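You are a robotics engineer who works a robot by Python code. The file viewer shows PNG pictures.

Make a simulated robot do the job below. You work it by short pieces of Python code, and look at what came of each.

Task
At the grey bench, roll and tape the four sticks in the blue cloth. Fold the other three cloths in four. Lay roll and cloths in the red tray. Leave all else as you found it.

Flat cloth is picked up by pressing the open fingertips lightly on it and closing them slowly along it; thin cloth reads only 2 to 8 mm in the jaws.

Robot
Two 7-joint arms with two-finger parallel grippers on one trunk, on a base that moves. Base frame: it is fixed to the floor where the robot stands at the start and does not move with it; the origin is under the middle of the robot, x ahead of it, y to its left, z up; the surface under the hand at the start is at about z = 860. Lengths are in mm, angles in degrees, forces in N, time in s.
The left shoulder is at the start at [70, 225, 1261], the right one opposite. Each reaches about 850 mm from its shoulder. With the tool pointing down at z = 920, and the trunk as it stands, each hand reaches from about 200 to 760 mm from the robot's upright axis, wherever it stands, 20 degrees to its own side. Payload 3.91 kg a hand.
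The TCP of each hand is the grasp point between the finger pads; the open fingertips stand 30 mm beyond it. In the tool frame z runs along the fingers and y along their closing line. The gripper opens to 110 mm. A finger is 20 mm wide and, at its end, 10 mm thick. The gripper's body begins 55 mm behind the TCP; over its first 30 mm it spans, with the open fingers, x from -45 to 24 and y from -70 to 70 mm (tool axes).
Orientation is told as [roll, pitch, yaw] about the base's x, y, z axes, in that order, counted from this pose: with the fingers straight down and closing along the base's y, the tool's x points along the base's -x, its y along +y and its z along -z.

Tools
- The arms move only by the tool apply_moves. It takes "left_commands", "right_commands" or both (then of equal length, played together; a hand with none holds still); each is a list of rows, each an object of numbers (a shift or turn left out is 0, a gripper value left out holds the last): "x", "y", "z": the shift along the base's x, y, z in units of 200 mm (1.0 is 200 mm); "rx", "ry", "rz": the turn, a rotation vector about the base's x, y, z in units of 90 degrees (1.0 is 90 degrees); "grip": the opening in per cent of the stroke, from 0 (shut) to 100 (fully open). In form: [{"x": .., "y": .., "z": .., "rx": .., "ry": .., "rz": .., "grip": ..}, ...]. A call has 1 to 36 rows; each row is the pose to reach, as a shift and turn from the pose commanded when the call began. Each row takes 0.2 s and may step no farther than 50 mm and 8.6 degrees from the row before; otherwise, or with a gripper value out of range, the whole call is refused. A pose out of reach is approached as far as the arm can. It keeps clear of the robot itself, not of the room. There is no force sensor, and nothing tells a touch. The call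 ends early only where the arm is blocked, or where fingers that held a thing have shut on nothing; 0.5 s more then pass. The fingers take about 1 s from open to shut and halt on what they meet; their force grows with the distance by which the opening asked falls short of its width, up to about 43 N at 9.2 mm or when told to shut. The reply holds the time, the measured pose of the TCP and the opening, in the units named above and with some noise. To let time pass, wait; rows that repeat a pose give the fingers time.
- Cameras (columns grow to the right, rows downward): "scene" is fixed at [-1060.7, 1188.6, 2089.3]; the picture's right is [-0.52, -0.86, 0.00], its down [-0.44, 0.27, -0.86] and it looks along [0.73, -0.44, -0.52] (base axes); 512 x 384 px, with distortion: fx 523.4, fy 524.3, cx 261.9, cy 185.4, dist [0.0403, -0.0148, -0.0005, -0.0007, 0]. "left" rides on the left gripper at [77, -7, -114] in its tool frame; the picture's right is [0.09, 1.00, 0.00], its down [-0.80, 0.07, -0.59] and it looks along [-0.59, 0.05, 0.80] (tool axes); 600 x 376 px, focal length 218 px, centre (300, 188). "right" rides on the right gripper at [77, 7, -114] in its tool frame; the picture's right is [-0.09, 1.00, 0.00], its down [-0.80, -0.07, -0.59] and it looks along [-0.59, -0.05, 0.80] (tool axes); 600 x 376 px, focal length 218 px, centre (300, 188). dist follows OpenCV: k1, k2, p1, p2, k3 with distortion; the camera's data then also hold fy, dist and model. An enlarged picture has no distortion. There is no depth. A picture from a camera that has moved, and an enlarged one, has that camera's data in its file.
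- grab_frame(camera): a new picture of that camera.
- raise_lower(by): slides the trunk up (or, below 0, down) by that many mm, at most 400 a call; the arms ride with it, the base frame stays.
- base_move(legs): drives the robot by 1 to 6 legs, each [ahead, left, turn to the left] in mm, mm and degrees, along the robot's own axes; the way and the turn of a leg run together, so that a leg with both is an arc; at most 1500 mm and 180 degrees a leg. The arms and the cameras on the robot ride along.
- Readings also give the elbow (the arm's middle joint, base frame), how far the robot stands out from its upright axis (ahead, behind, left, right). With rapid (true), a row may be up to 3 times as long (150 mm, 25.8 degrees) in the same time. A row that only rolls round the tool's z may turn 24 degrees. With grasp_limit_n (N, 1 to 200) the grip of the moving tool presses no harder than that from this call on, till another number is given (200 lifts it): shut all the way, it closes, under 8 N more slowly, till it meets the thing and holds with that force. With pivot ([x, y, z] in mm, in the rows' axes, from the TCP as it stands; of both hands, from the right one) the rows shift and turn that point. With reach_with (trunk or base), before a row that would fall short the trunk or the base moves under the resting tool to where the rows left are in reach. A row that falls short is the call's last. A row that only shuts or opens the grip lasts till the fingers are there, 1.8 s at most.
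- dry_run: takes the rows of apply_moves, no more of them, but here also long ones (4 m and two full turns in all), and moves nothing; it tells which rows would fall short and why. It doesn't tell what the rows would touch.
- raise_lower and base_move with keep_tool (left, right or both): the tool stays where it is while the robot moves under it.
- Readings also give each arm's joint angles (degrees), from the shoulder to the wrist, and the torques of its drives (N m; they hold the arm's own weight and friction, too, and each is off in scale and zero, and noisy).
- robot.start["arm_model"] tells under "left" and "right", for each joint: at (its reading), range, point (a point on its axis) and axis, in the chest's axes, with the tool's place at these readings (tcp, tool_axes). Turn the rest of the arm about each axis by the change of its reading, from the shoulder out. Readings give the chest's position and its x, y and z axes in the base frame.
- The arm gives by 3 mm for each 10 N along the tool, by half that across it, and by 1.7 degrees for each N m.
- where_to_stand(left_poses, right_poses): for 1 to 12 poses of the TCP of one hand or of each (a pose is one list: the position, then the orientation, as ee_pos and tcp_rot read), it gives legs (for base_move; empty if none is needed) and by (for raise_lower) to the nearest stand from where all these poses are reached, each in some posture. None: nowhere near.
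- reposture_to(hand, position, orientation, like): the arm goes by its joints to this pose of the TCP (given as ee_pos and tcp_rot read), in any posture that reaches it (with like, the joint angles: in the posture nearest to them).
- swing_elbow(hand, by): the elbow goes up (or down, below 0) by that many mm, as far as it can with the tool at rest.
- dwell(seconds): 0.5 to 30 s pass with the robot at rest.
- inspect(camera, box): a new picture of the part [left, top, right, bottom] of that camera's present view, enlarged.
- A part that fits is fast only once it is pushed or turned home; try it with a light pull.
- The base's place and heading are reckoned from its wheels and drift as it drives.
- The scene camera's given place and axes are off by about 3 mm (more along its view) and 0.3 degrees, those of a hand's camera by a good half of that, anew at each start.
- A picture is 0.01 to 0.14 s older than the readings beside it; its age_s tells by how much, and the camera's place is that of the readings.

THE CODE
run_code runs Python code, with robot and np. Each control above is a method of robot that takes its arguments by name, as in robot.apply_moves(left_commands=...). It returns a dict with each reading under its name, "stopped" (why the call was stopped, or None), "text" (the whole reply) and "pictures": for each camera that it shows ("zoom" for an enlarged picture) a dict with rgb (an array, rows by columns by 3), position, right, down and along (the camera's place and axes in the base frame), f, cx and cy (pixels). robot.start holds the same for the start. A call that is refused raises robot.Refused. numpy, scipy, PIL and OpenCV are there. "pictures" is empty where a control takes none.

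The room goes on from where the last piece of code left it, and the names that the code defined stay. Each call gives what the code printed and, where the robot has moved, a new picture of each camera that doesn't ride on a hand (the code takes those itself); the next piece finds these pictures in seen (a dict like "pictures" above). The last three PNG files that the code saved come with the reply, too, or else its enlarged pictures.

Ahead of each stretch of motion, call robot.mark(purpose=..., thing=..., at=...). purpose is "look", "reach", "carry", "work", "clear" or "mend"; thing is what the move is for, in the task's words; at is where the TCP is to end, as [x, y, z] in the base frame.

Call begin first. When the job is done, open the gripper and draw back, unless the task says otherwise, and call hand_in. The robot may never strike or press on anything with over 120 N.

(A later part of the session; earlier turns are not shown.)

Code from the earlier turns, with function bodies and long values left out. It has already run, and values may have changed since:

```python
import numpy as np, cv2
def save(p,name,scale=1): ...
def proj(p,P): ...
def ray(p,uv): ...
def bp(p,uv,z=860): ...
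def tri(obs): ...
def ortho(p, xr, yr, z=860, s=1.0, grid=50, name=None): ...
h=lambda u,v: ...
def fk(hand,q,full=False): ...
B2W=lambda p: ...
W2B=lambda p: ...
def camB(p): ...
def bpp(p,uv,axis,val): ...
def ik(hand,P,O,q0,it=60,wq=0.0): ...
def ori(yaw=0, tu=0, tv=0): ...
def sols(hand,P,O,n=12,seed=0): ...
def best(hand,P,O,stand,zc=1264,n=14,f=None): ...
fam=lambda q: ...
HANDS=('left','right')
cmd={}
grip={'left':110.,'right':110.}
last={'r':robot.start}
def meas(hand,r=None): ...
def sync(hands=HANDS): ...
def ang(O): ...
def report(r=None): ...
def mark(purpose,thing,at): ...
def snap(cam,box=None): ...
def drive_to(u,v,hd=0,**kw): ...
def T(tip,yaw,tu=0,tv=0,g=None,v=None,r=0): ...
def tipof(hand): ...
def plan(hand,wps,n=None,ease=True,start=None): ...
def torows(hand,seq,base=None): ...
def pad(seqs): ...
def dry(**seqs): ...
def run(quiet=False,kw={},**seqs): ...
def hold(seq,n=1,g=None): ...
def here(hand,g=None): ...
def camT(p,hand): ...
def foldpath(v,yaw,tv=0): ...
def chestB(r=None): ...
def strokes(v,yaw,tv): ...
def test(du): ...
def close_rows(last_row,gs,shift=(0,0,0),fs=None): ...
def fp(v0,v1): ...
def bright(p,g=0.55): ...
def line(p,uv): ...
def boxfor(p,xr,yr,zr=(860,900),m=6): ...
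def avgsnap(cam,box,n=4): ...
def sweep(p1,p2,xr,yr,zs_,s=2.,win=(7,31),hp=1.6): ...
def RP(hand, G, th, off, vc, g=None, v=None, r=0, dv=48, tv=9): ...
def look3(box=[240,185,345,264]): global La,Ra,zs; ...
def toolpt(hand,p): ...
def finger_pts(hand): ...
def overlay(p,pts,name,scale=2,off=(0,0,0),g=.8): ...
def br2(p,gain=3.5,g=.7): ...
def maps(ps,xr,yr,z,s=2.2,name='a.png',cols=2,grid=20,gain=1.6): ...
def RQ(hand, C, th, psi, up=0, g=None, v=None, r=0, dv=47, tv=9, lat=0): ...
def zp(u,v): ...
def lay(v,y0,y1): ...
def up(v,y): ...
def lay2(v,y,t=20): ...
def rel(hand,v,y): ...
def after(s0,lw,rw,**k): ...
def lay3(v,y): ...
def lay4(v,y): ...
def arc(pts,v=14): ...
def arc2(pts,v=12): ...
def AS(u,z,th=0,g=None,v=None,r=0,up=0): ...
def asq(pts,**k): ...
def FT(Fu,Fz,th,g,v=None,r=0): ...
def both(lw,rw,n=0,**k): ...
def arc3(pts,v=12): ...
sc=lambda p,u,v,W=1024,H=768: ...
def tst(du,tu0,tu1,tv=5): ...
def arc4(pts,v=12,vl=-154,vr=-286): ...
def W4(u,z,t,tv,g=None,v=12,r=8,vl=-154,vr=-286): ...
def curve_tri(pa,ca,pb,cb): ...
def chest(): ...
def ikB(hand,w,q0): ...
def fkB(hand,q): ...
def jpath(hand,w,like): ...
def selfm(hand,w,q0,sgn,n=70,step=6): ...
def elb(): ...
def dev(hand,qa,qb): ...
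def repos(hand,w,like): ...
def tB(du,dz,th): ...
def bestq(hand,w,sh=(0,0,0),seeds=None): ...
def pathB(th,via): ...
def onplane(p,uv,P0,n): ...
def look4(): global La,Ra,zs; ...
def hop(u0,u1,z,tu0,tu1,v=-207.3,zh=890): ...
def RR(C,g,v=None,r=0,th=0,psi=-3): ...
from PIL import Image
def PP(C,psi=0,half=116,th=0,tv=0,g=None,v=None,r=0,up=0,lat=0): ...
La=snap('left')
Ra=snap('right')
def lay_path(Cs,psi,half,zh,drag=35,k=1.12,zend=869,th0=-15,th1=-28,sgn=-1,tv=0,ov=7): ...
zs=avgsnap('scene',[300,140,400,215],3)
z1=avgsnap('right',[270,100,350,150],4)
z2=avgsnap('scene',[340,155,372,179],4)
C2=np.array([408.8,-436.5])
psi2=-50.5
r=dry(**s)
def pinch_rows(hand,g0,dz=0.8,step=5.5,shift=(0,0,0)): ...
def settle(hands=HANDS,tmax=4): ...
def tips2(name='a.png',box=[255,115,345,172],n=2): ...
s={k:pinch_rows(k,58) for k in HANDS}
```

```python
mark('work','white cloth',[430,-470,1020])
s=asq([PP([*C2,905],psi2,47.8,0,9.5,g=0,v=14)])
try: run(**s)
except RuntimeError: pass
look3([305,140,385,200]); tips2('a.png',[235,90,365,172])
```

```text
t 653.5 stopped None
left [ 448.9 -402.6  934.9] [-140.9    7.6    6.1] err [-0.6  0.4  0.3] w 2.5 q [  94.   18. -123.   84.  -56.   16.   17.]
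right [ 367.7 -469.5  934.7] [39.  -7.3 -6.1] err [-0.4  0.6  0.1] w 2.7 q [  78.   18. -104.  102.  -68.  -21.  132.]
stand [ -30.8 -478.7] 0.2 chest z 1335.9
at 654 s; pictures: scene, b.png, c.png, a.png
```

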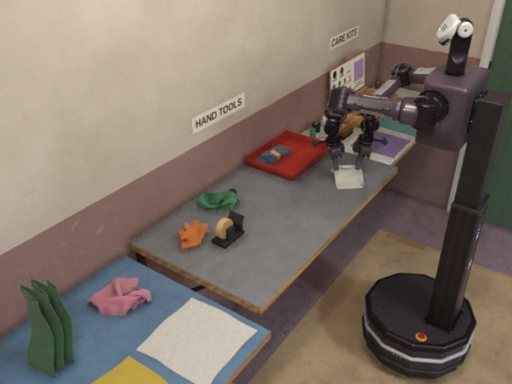

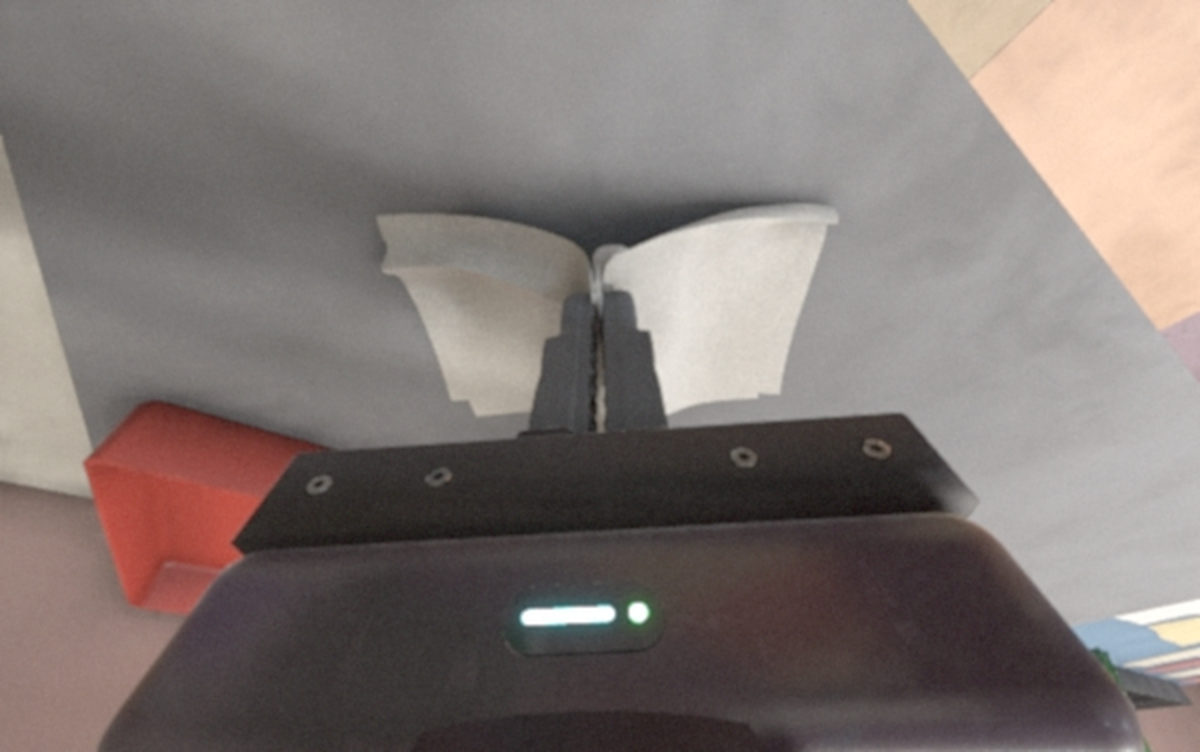

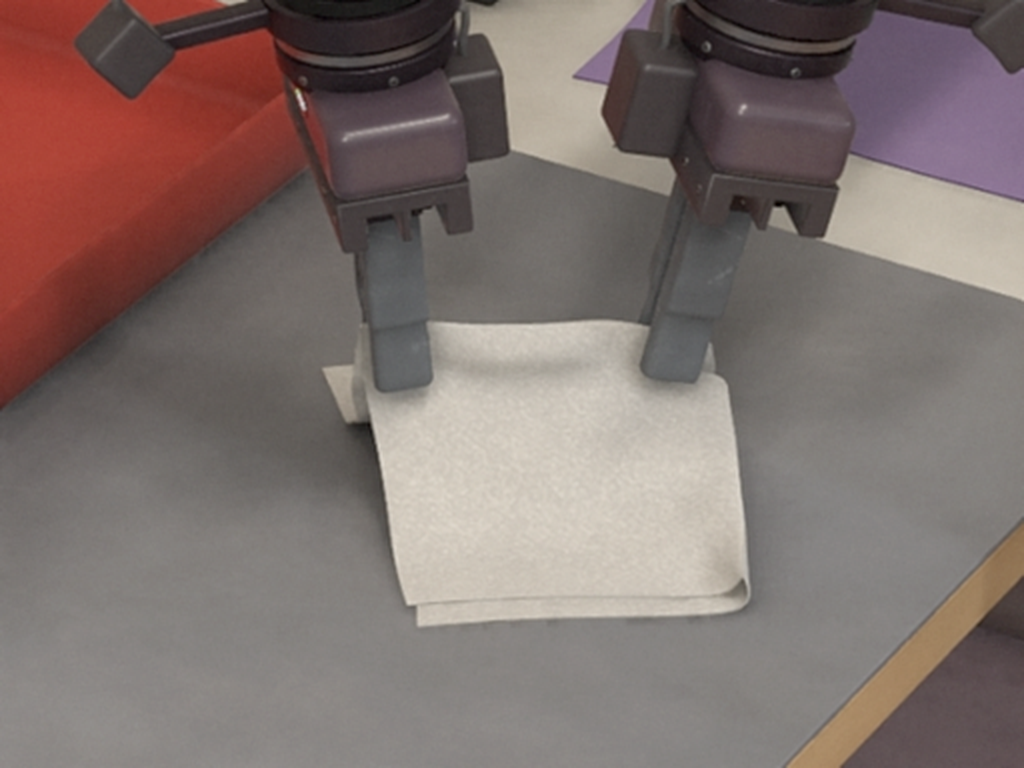

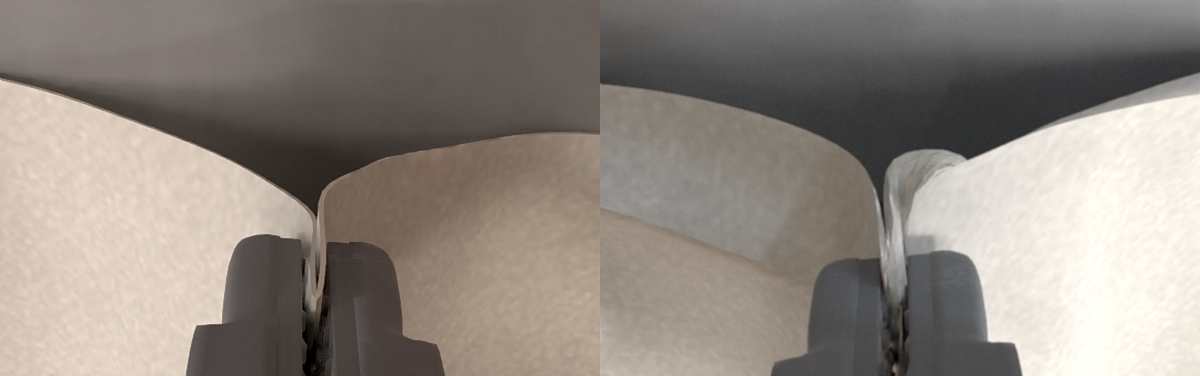

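```python
zt=snap('scene',[243,120,323,180]); 
for nm,pb,pt in (('black jar',(945,150),(940,38)),):
    Pb=bp(zt,sc(zt,*pb),860); print(nm,Pb,bpp(zt,sc(zt,*pt),1,Pb[1]))
for zz in (920,940,960): print('soap top',zz,bp(zt,sc(zt,897,113),zz))
mark('carry','white cloth',[640,-555,1068])
s=asq([PP([*C2,972],psi2,47.8,0,9.5,g=0,v=22,r=20),PP([440,-490,1020],-25,47.8,-4,9.5,v=26,r=30),PP([490,-552,1038],0,47.8,-12,9.5,v=26)])
r=dry(**s)
if 'every row' in r['text']:
    try: run(**s)
    except RuntimeError: pass
look3([290,115,380,183]); tips2('a.png',[235,70,365,152])
```

```text
black jar [ 763.4 -801.2  860. ] [ 769.  -801.2  910.9]
soap top 920 [ 736.5 -707.8  920. ]
soap top 940 [ 715.6 -669.8  940. ]
soap top 960 [ 694.7 -631.7  960. ]
12 rows: every row is in reach
t 656.5 stopped None
left [ 483.6 -499.9 1067.1] [-90.2 -12.    9.4] err [-0.3 -0.6  0.2] w 2.5 q [ 101.   15. -106.   92.  -65.    0.   77.]
right [ 483.9 -605.4 1067.4] [ 90.  -12.2  -9.5] err [ 0.  -0.7  0.5] w 2.7 q [ 104.   41. -110.  106.  -63.    0.   64.]
stand [ -30.8 -478.7] 0.3 chest z 1334.8
at 658 s; pictures: scene, b.png, c.png, a.png
```

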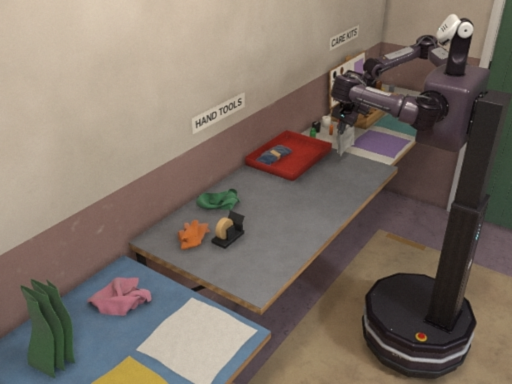

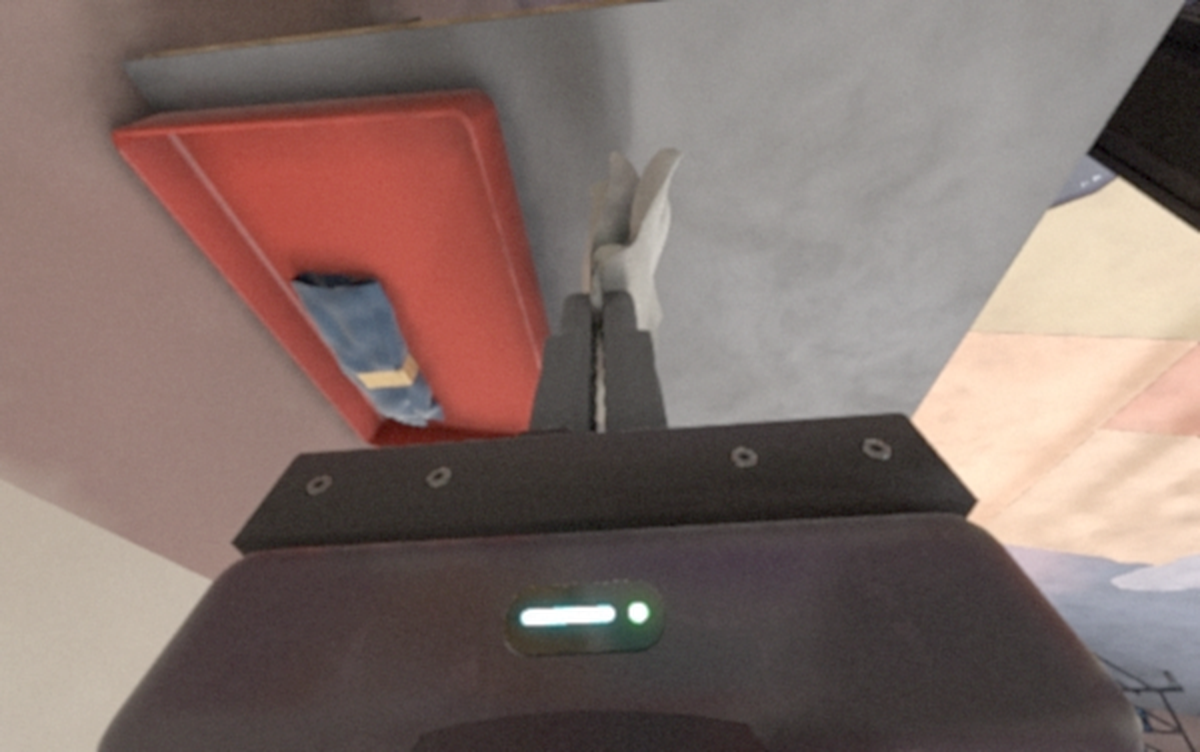

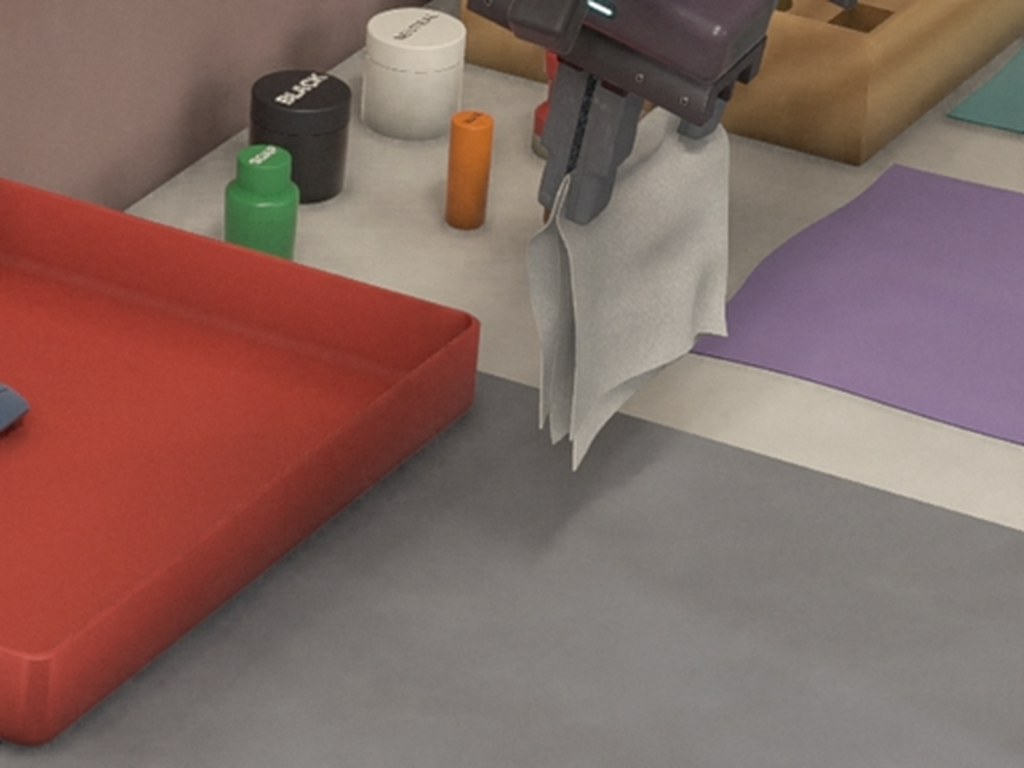

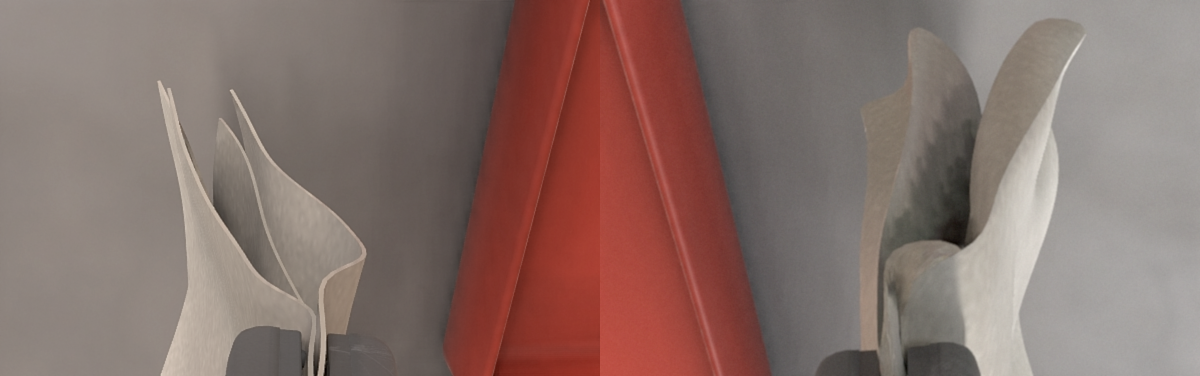

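```python
print('hem',tri([(zs,sc(zs,575,470)),(La,np.array([235+160*130/600,70+81*82/376]))]))
drive_to(150,-482)
look3([255,108,335,168])
maps([La,Ra],(570,880),(-670,-400),865,s=2.4,gain=1.0,name='a.png')
maps([La,Ra],(570,880),(-670,-400),908,s=2.4,gain=1.0,name='b.png')
```

```text
hem (array([ 474.2, -504.6,  921.6]), [array([-5.7,  0.4]), array([-3.6,  2.2])])
t 660.2 stopped None
left [ 668.9 -504.5 1066.8] [-90.4 -11.9   9.5] err [0. 0. 0.] w 2.5 q [ 101.   15. -106.   92.  -65.    0.   77.]
right [ 668.7 -609.9 1067.2] [ 89.7 -12.2  -9.5] err [0. 0. 0.] w 2.7 q [ 104.   41. -110.  106.  -63.    0.   64.]
stand [ 157.1 -480.5] -0.2 chest z 1334.8
at 662 s; pictures: scene, c.png, a.png, b.png
```

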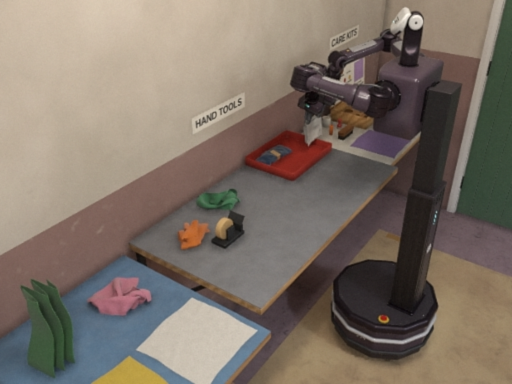

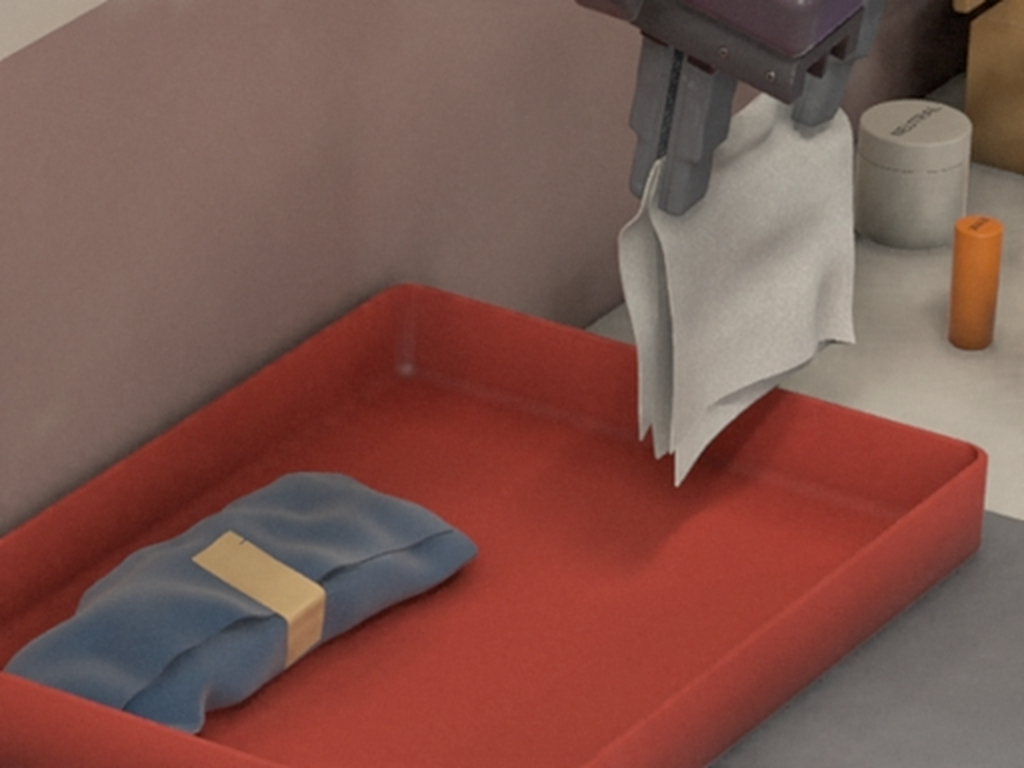

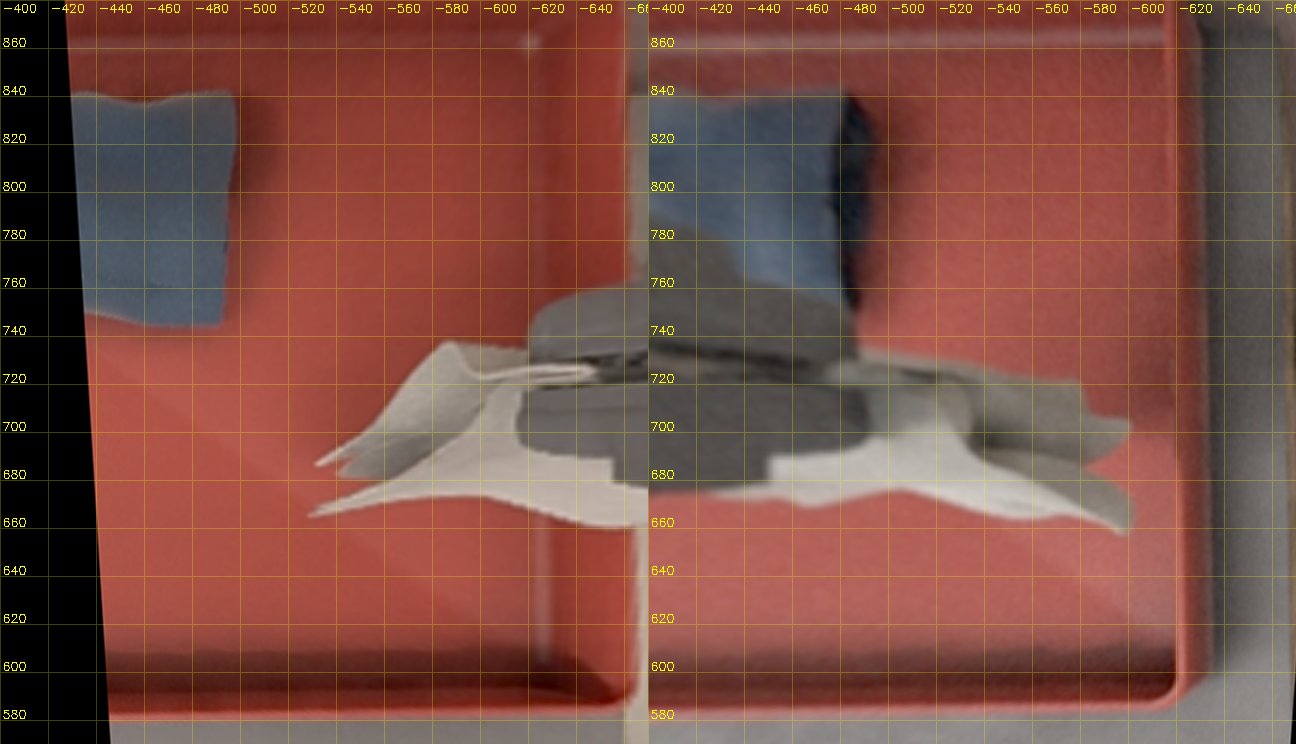

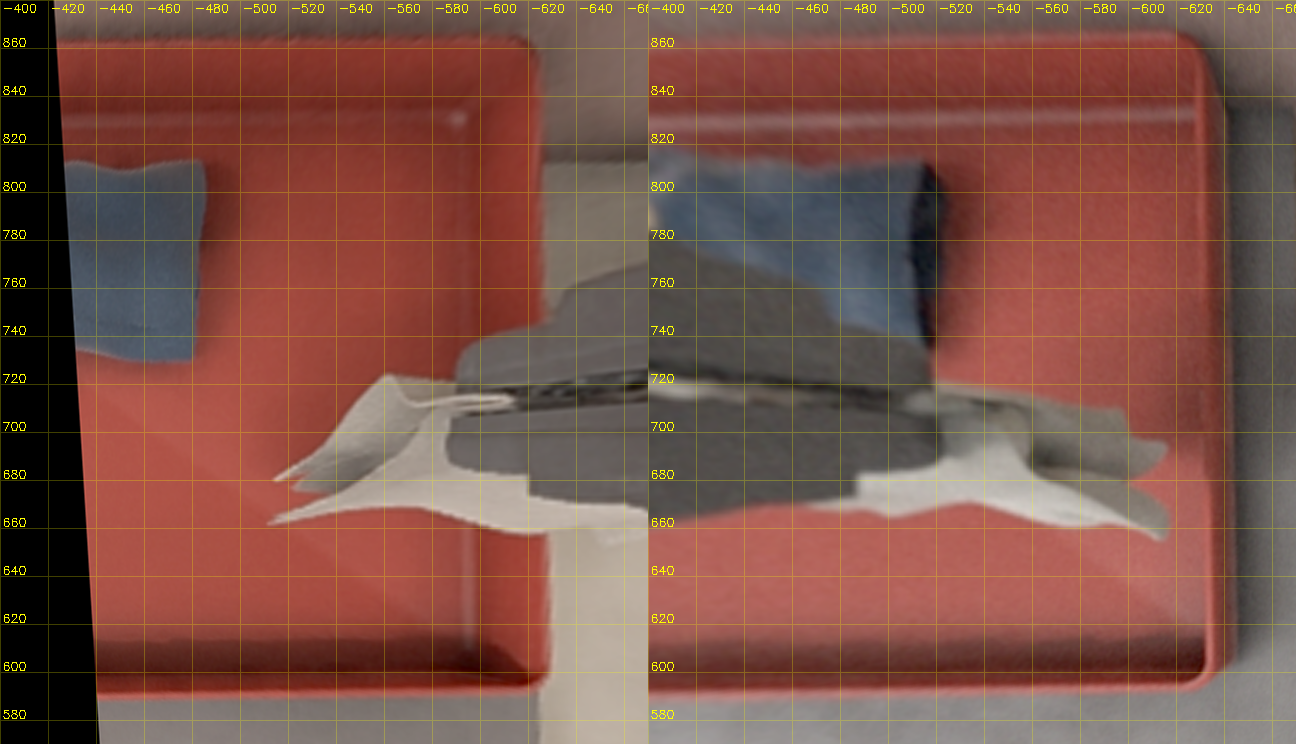

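```python
V=-556
mark('carry','white cloth',[690,V,900])
pts=[PP([790,V,1018],0,47.8,-27,9.5,r=35,v=30),PP([833,V,992],0,47.8,-31,9.5,r=8,v=18),PP([832,V,975],0,47.8,-31,9.5,r=5,v=12),PP([818,V,967],0,47.8,-31,9.5,r=5,v=12),PP([797,V,961],0,47.8,-31,9.5,r=8,v=14),PP([776,V,943],0,47.8,-30,9.5,v=14)]
s=asq(pts); print(len(s['left'])); r=dry(**s)
if 'every row' in r['text']:
    try: run(**s)
    except RuntimeError: pass
look3([255,112,335,172]); tips2('a.png',[215,70,385,177])
```

```text
14
14 rows: every row is in reach
t 665.4 stopped None
left [ 760.9 -503.3  968.7] [-90.1 -30.2   9.6] err [-0.4 -0.   0.1] w 2.5 q [  90.   10. -117.   78.  -43.  -19.   64.]
right [ 760.9 -608.7  968.3] [ 89.9 -30.4  -9.6] err [-0.3  0.  -0.3] w 2.7 q [  90.   36. -117.   91.  -37.  -19.   48.]
stand [ 157.2 -480.5] -0.2 chest z 1334.1
at 665 s; pictures: scene, b.png, c.png, a.png
```

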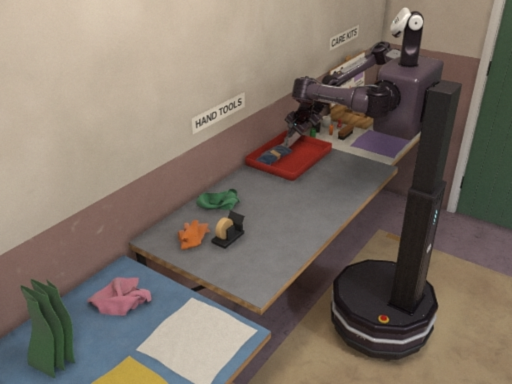

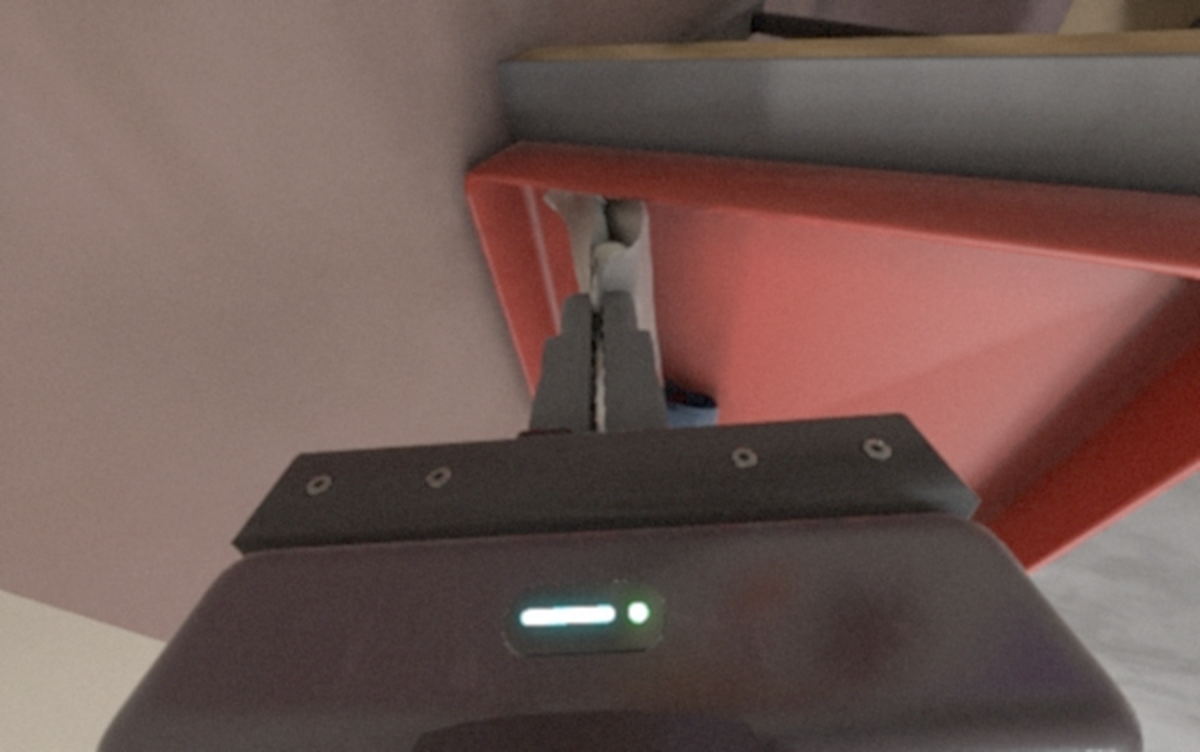

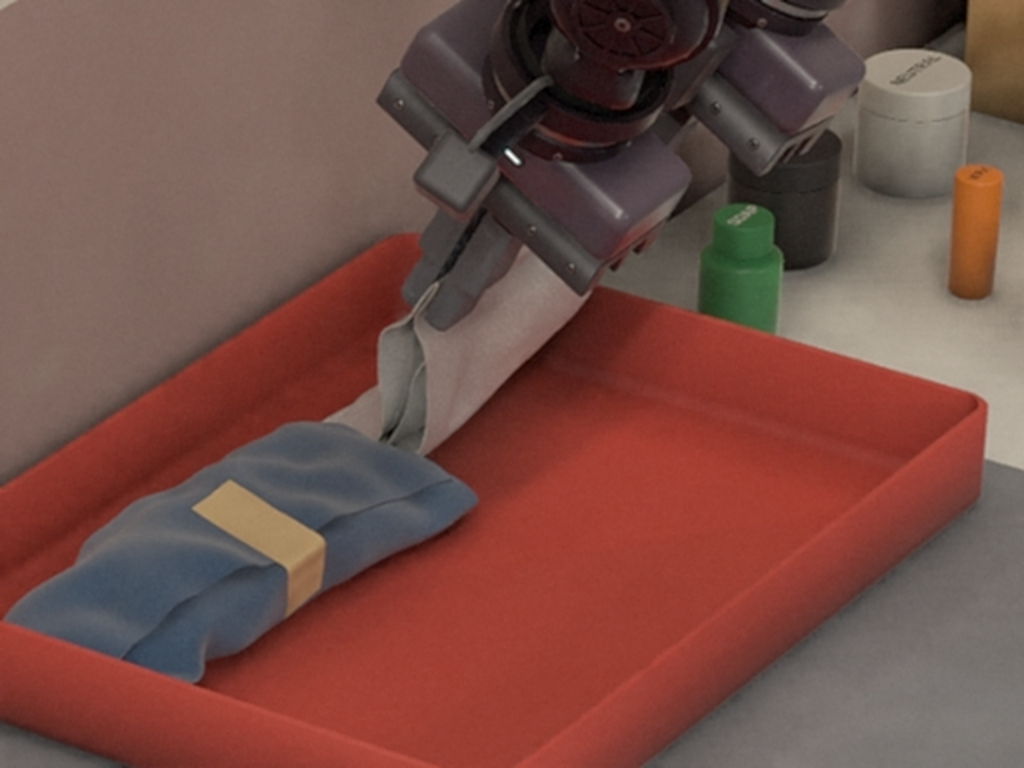

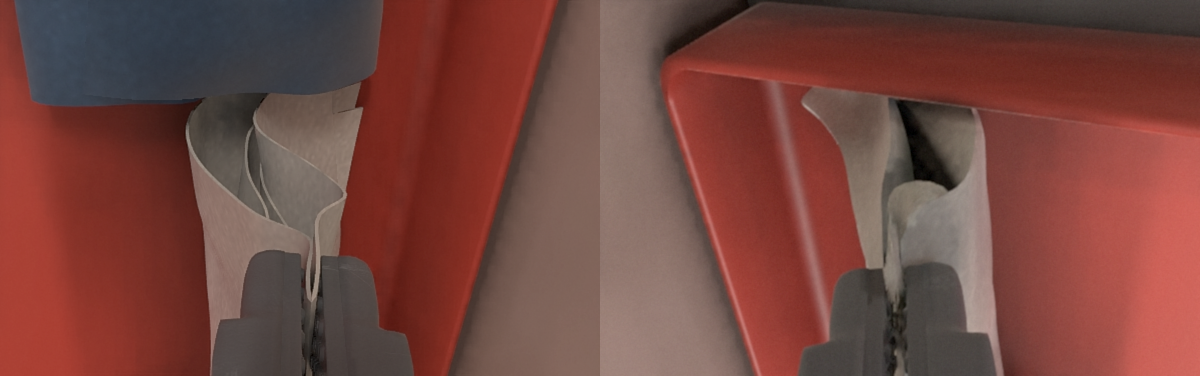

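```python
s=asq([PP([735,V,907],0,47.8,-25,9.5,r=15,v=16),PP([698,V,877],0,47.8,-20,9.5,v=13)]); r=dry(**s)
if 'every row' in r['text']:
    try: run(**s)
    except RuntimeError: pass
look3([255,112,335,172])
```

```text
8 rows: every row is in reach
t 667.3 stopped None
left [ 687.8 -503.4  904.8] [-90.2 -19.8   9.5] err [-0.  -0.2 -0. ] w 2.5 q [  84.   11. -117.   81.  -45.  -18.   67.]
right [ 687.8 -608.8  905. ] [ 89.8 -19.9  -9.6] err [-0.1 -0.   0.2] w 2.7 q [  85.   36. -118.   94.  -39.  -17.   52.]
stand [ 157.2 -480.5] -0.2 chest z 1335.6
at 667 s; pictures: scene, a.png, b.png, c.png
```

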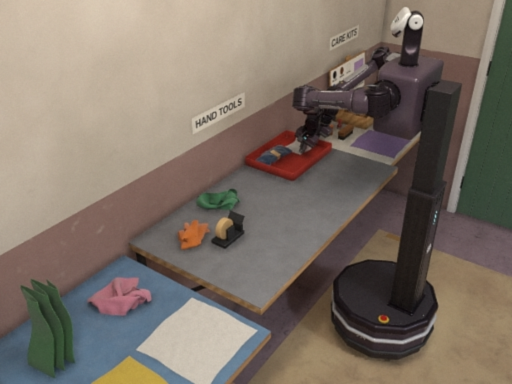

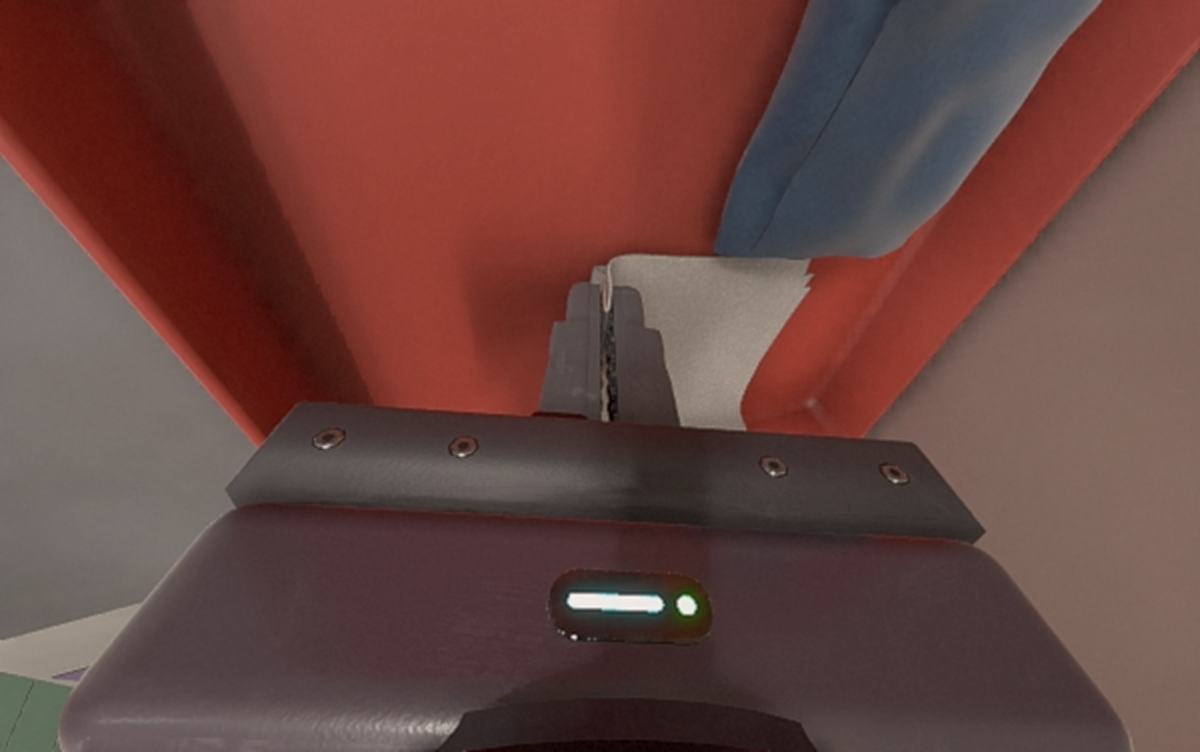

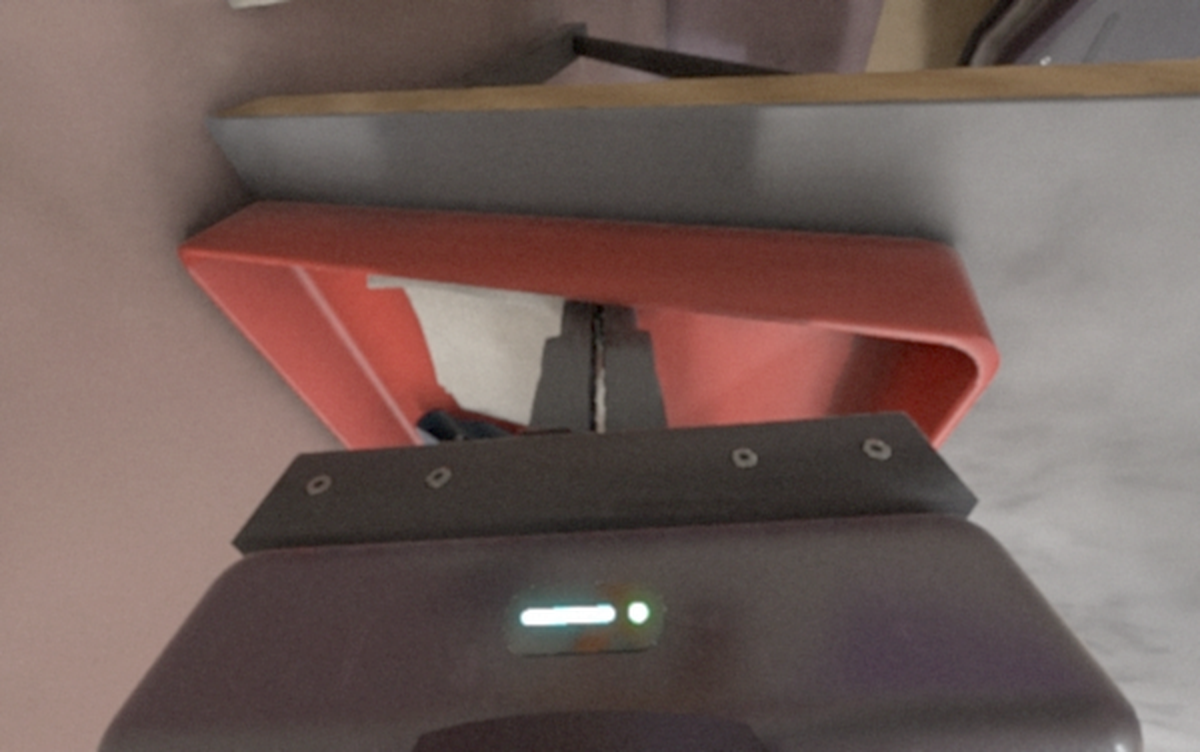

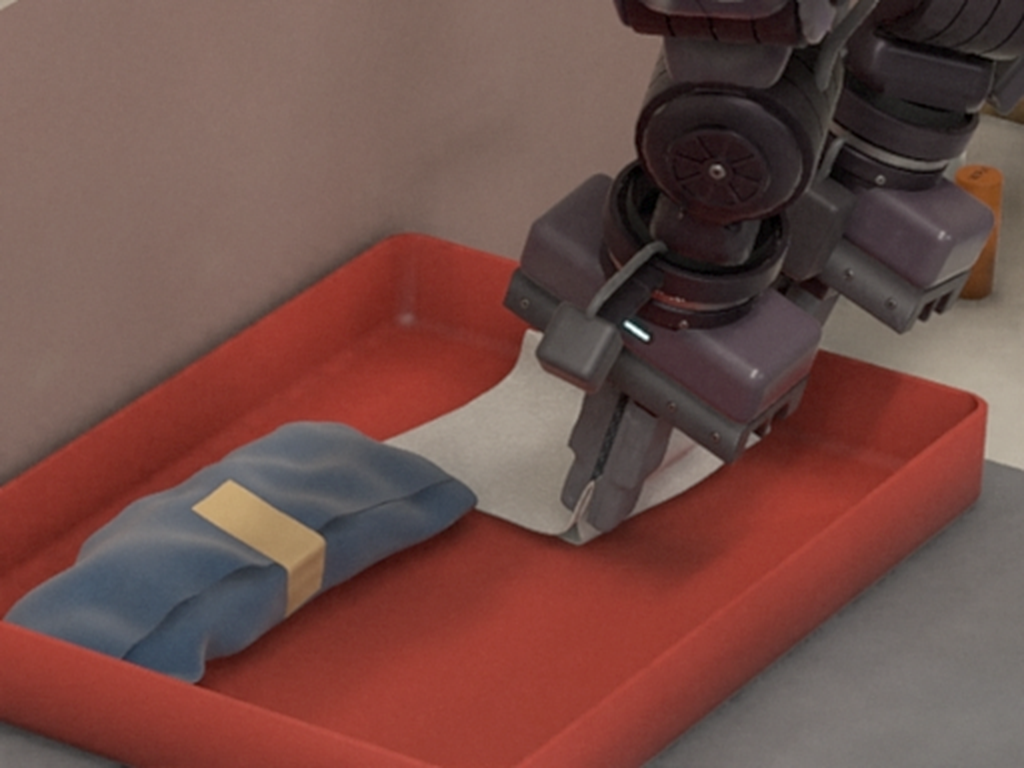

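```python
mark('clear','white cloth',[660,V,990])
for k in HANDS: grip[k]=3.
s=asq([PP([697,V,877.5],0,47.8,-20,9.5,g=24)],n=1)
s=after(s,*[[a,b_] for a,b_ in zip(PP([694,V,877.5],0,48,-19,9.5,g=28,up=36,v=16,r=12),PP([676,V+8,962],0,50,-10,9,g=40))])
r=dry(**s)
try: run(**s,kw=dict(grasp_limit_n=200))
except RuntimeError: pass
look3([255,112,335,172])
```

```text
6 rows: every row is in reach
t 669.0 stopped None
left [ 670.1 -492.9  991.7] [-90.2  -9.9   9.2] err [-0.7  0.4  0.5] w 40.4 q [  93.   15. -110.   88.  -60.   -4.   72.]
right [ 670.6 -603.   991.2] [ 89.9 -10.2  -9. ] err [-0.3 -0.3  0. ] w 39.8 q [  94.   37. -112.   99.  -57.   -4.   60.]
stand [ 157.2 -480.5] -0.2 chest z 1335.3
at 669 s; pictures: scene, a.png, b.png, c.png
```

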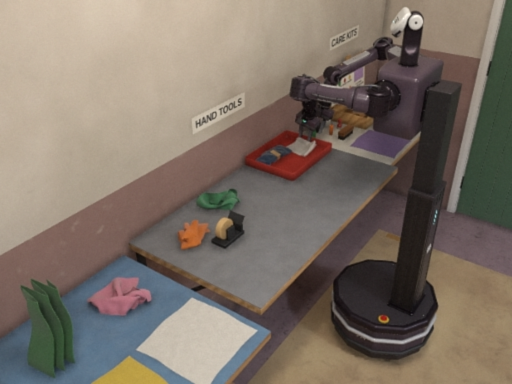

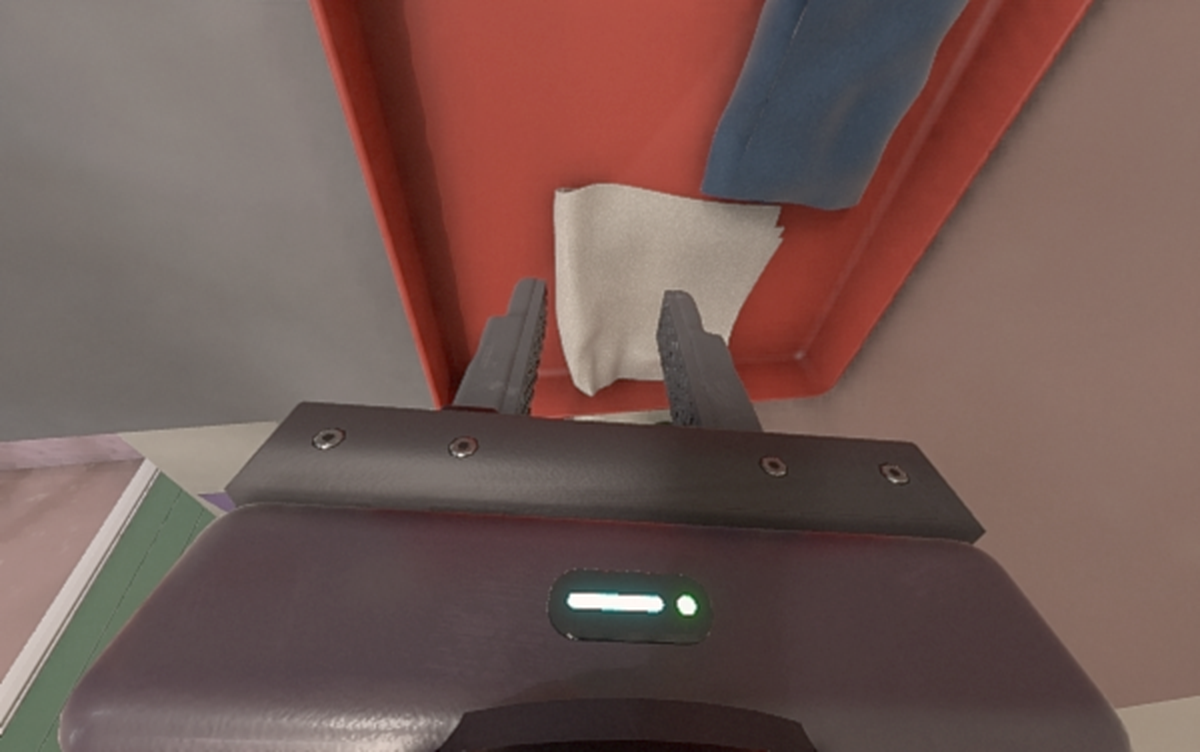

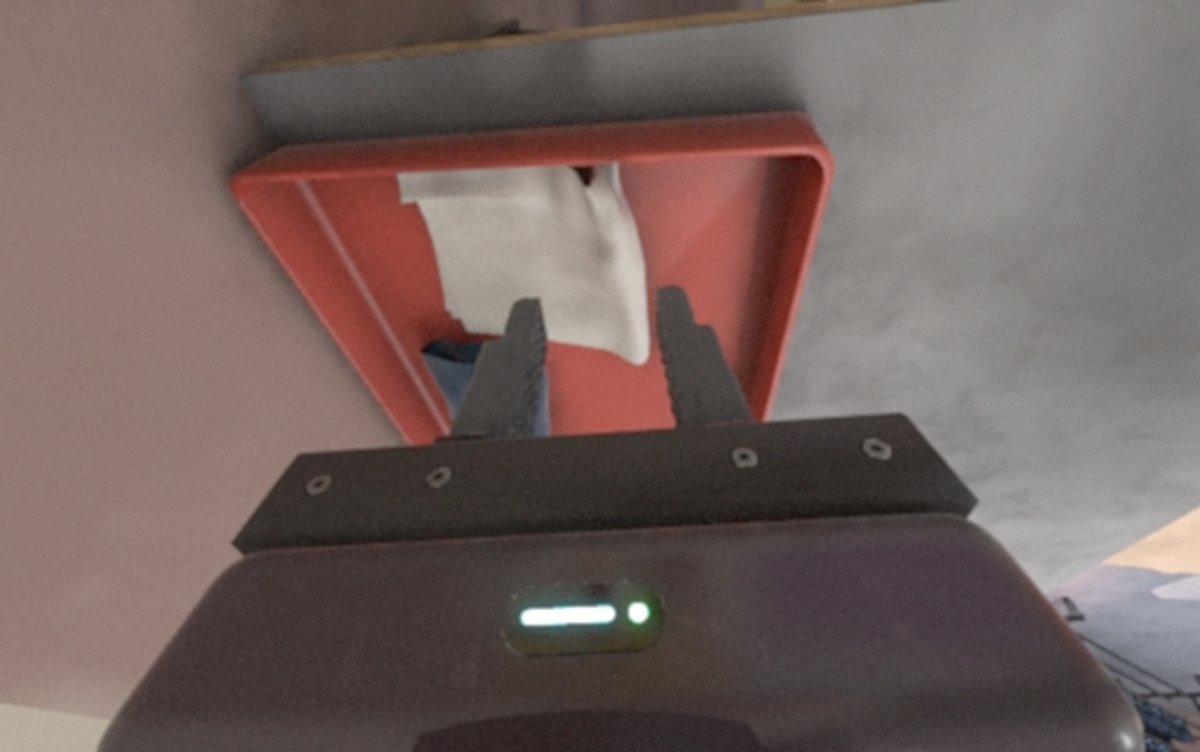

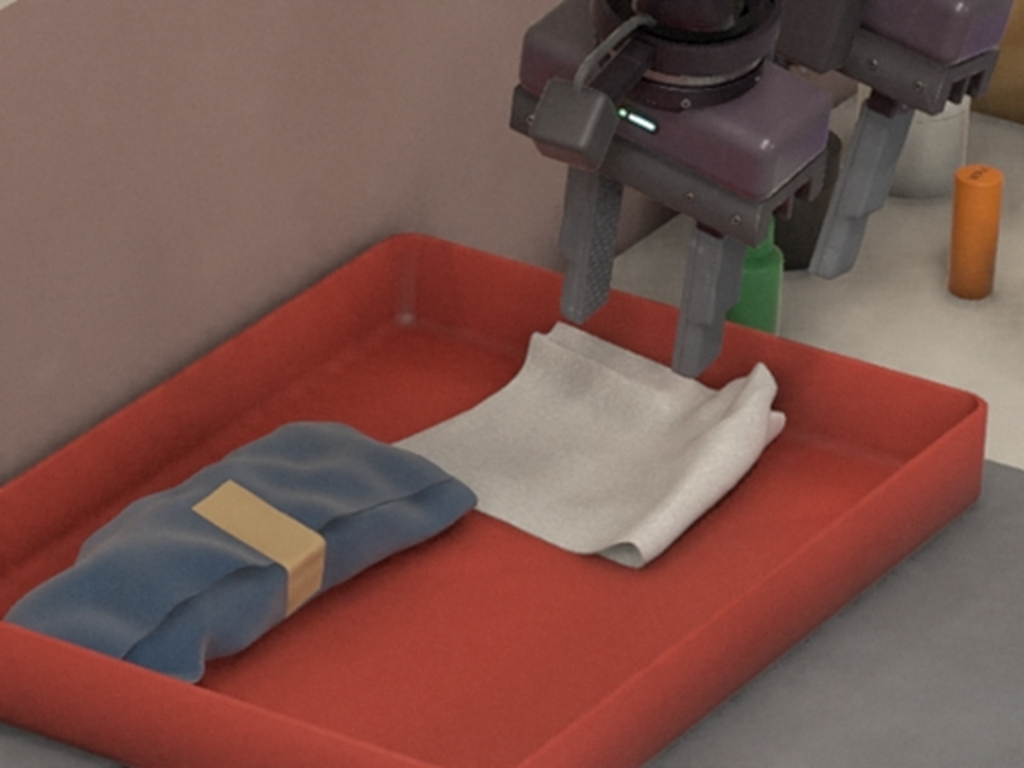

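```python
print(tri([(zs,sc(zs,762,364)),(La,h(592,396))]))
print(tri([(zs,sc(zs,762,364)),(La,h(592,396)),(Ra,h(612,163))]))
print(tri([(zs,sc(zs,638,548)),(Ra,h(640,364))]))
maps([La,Ra],(640,850),(-650,-460),870,s=3.4,gain=1.0,name='a.png')
z2=avgsnap('scene',[283,134,321,162],6); Image.fromarray(br2(z2,1.15,.9)).resize((1024,768),Image.LANCZOS).save('b.png')
z3=avgsnap('left',[265,150,345,210],4); z4=avgsnap('right',[255,65,335,125],4)
Image.fromarray(np.hstack([br2(z3,1.2,.9),br2(z4,1.2,.9)])).save('c.png')
```

```text
(array([ 689.1, -634.3,  891. ]), [array([-5.9,  4.5]), array([-2. ,  3.5])])
(array([ 683.6, -626.7,  895.9]), [array([-4.4,  4.1]), array([-5.1,  2.9]), array([-5.9,  1.1])])
(array([ 665.5, -497.1,  880.3]), [array([-6.9, -3.3]), array([ 4.1, -1.9])])
at 669 s; pictures: a.png, b.png, c.png
```

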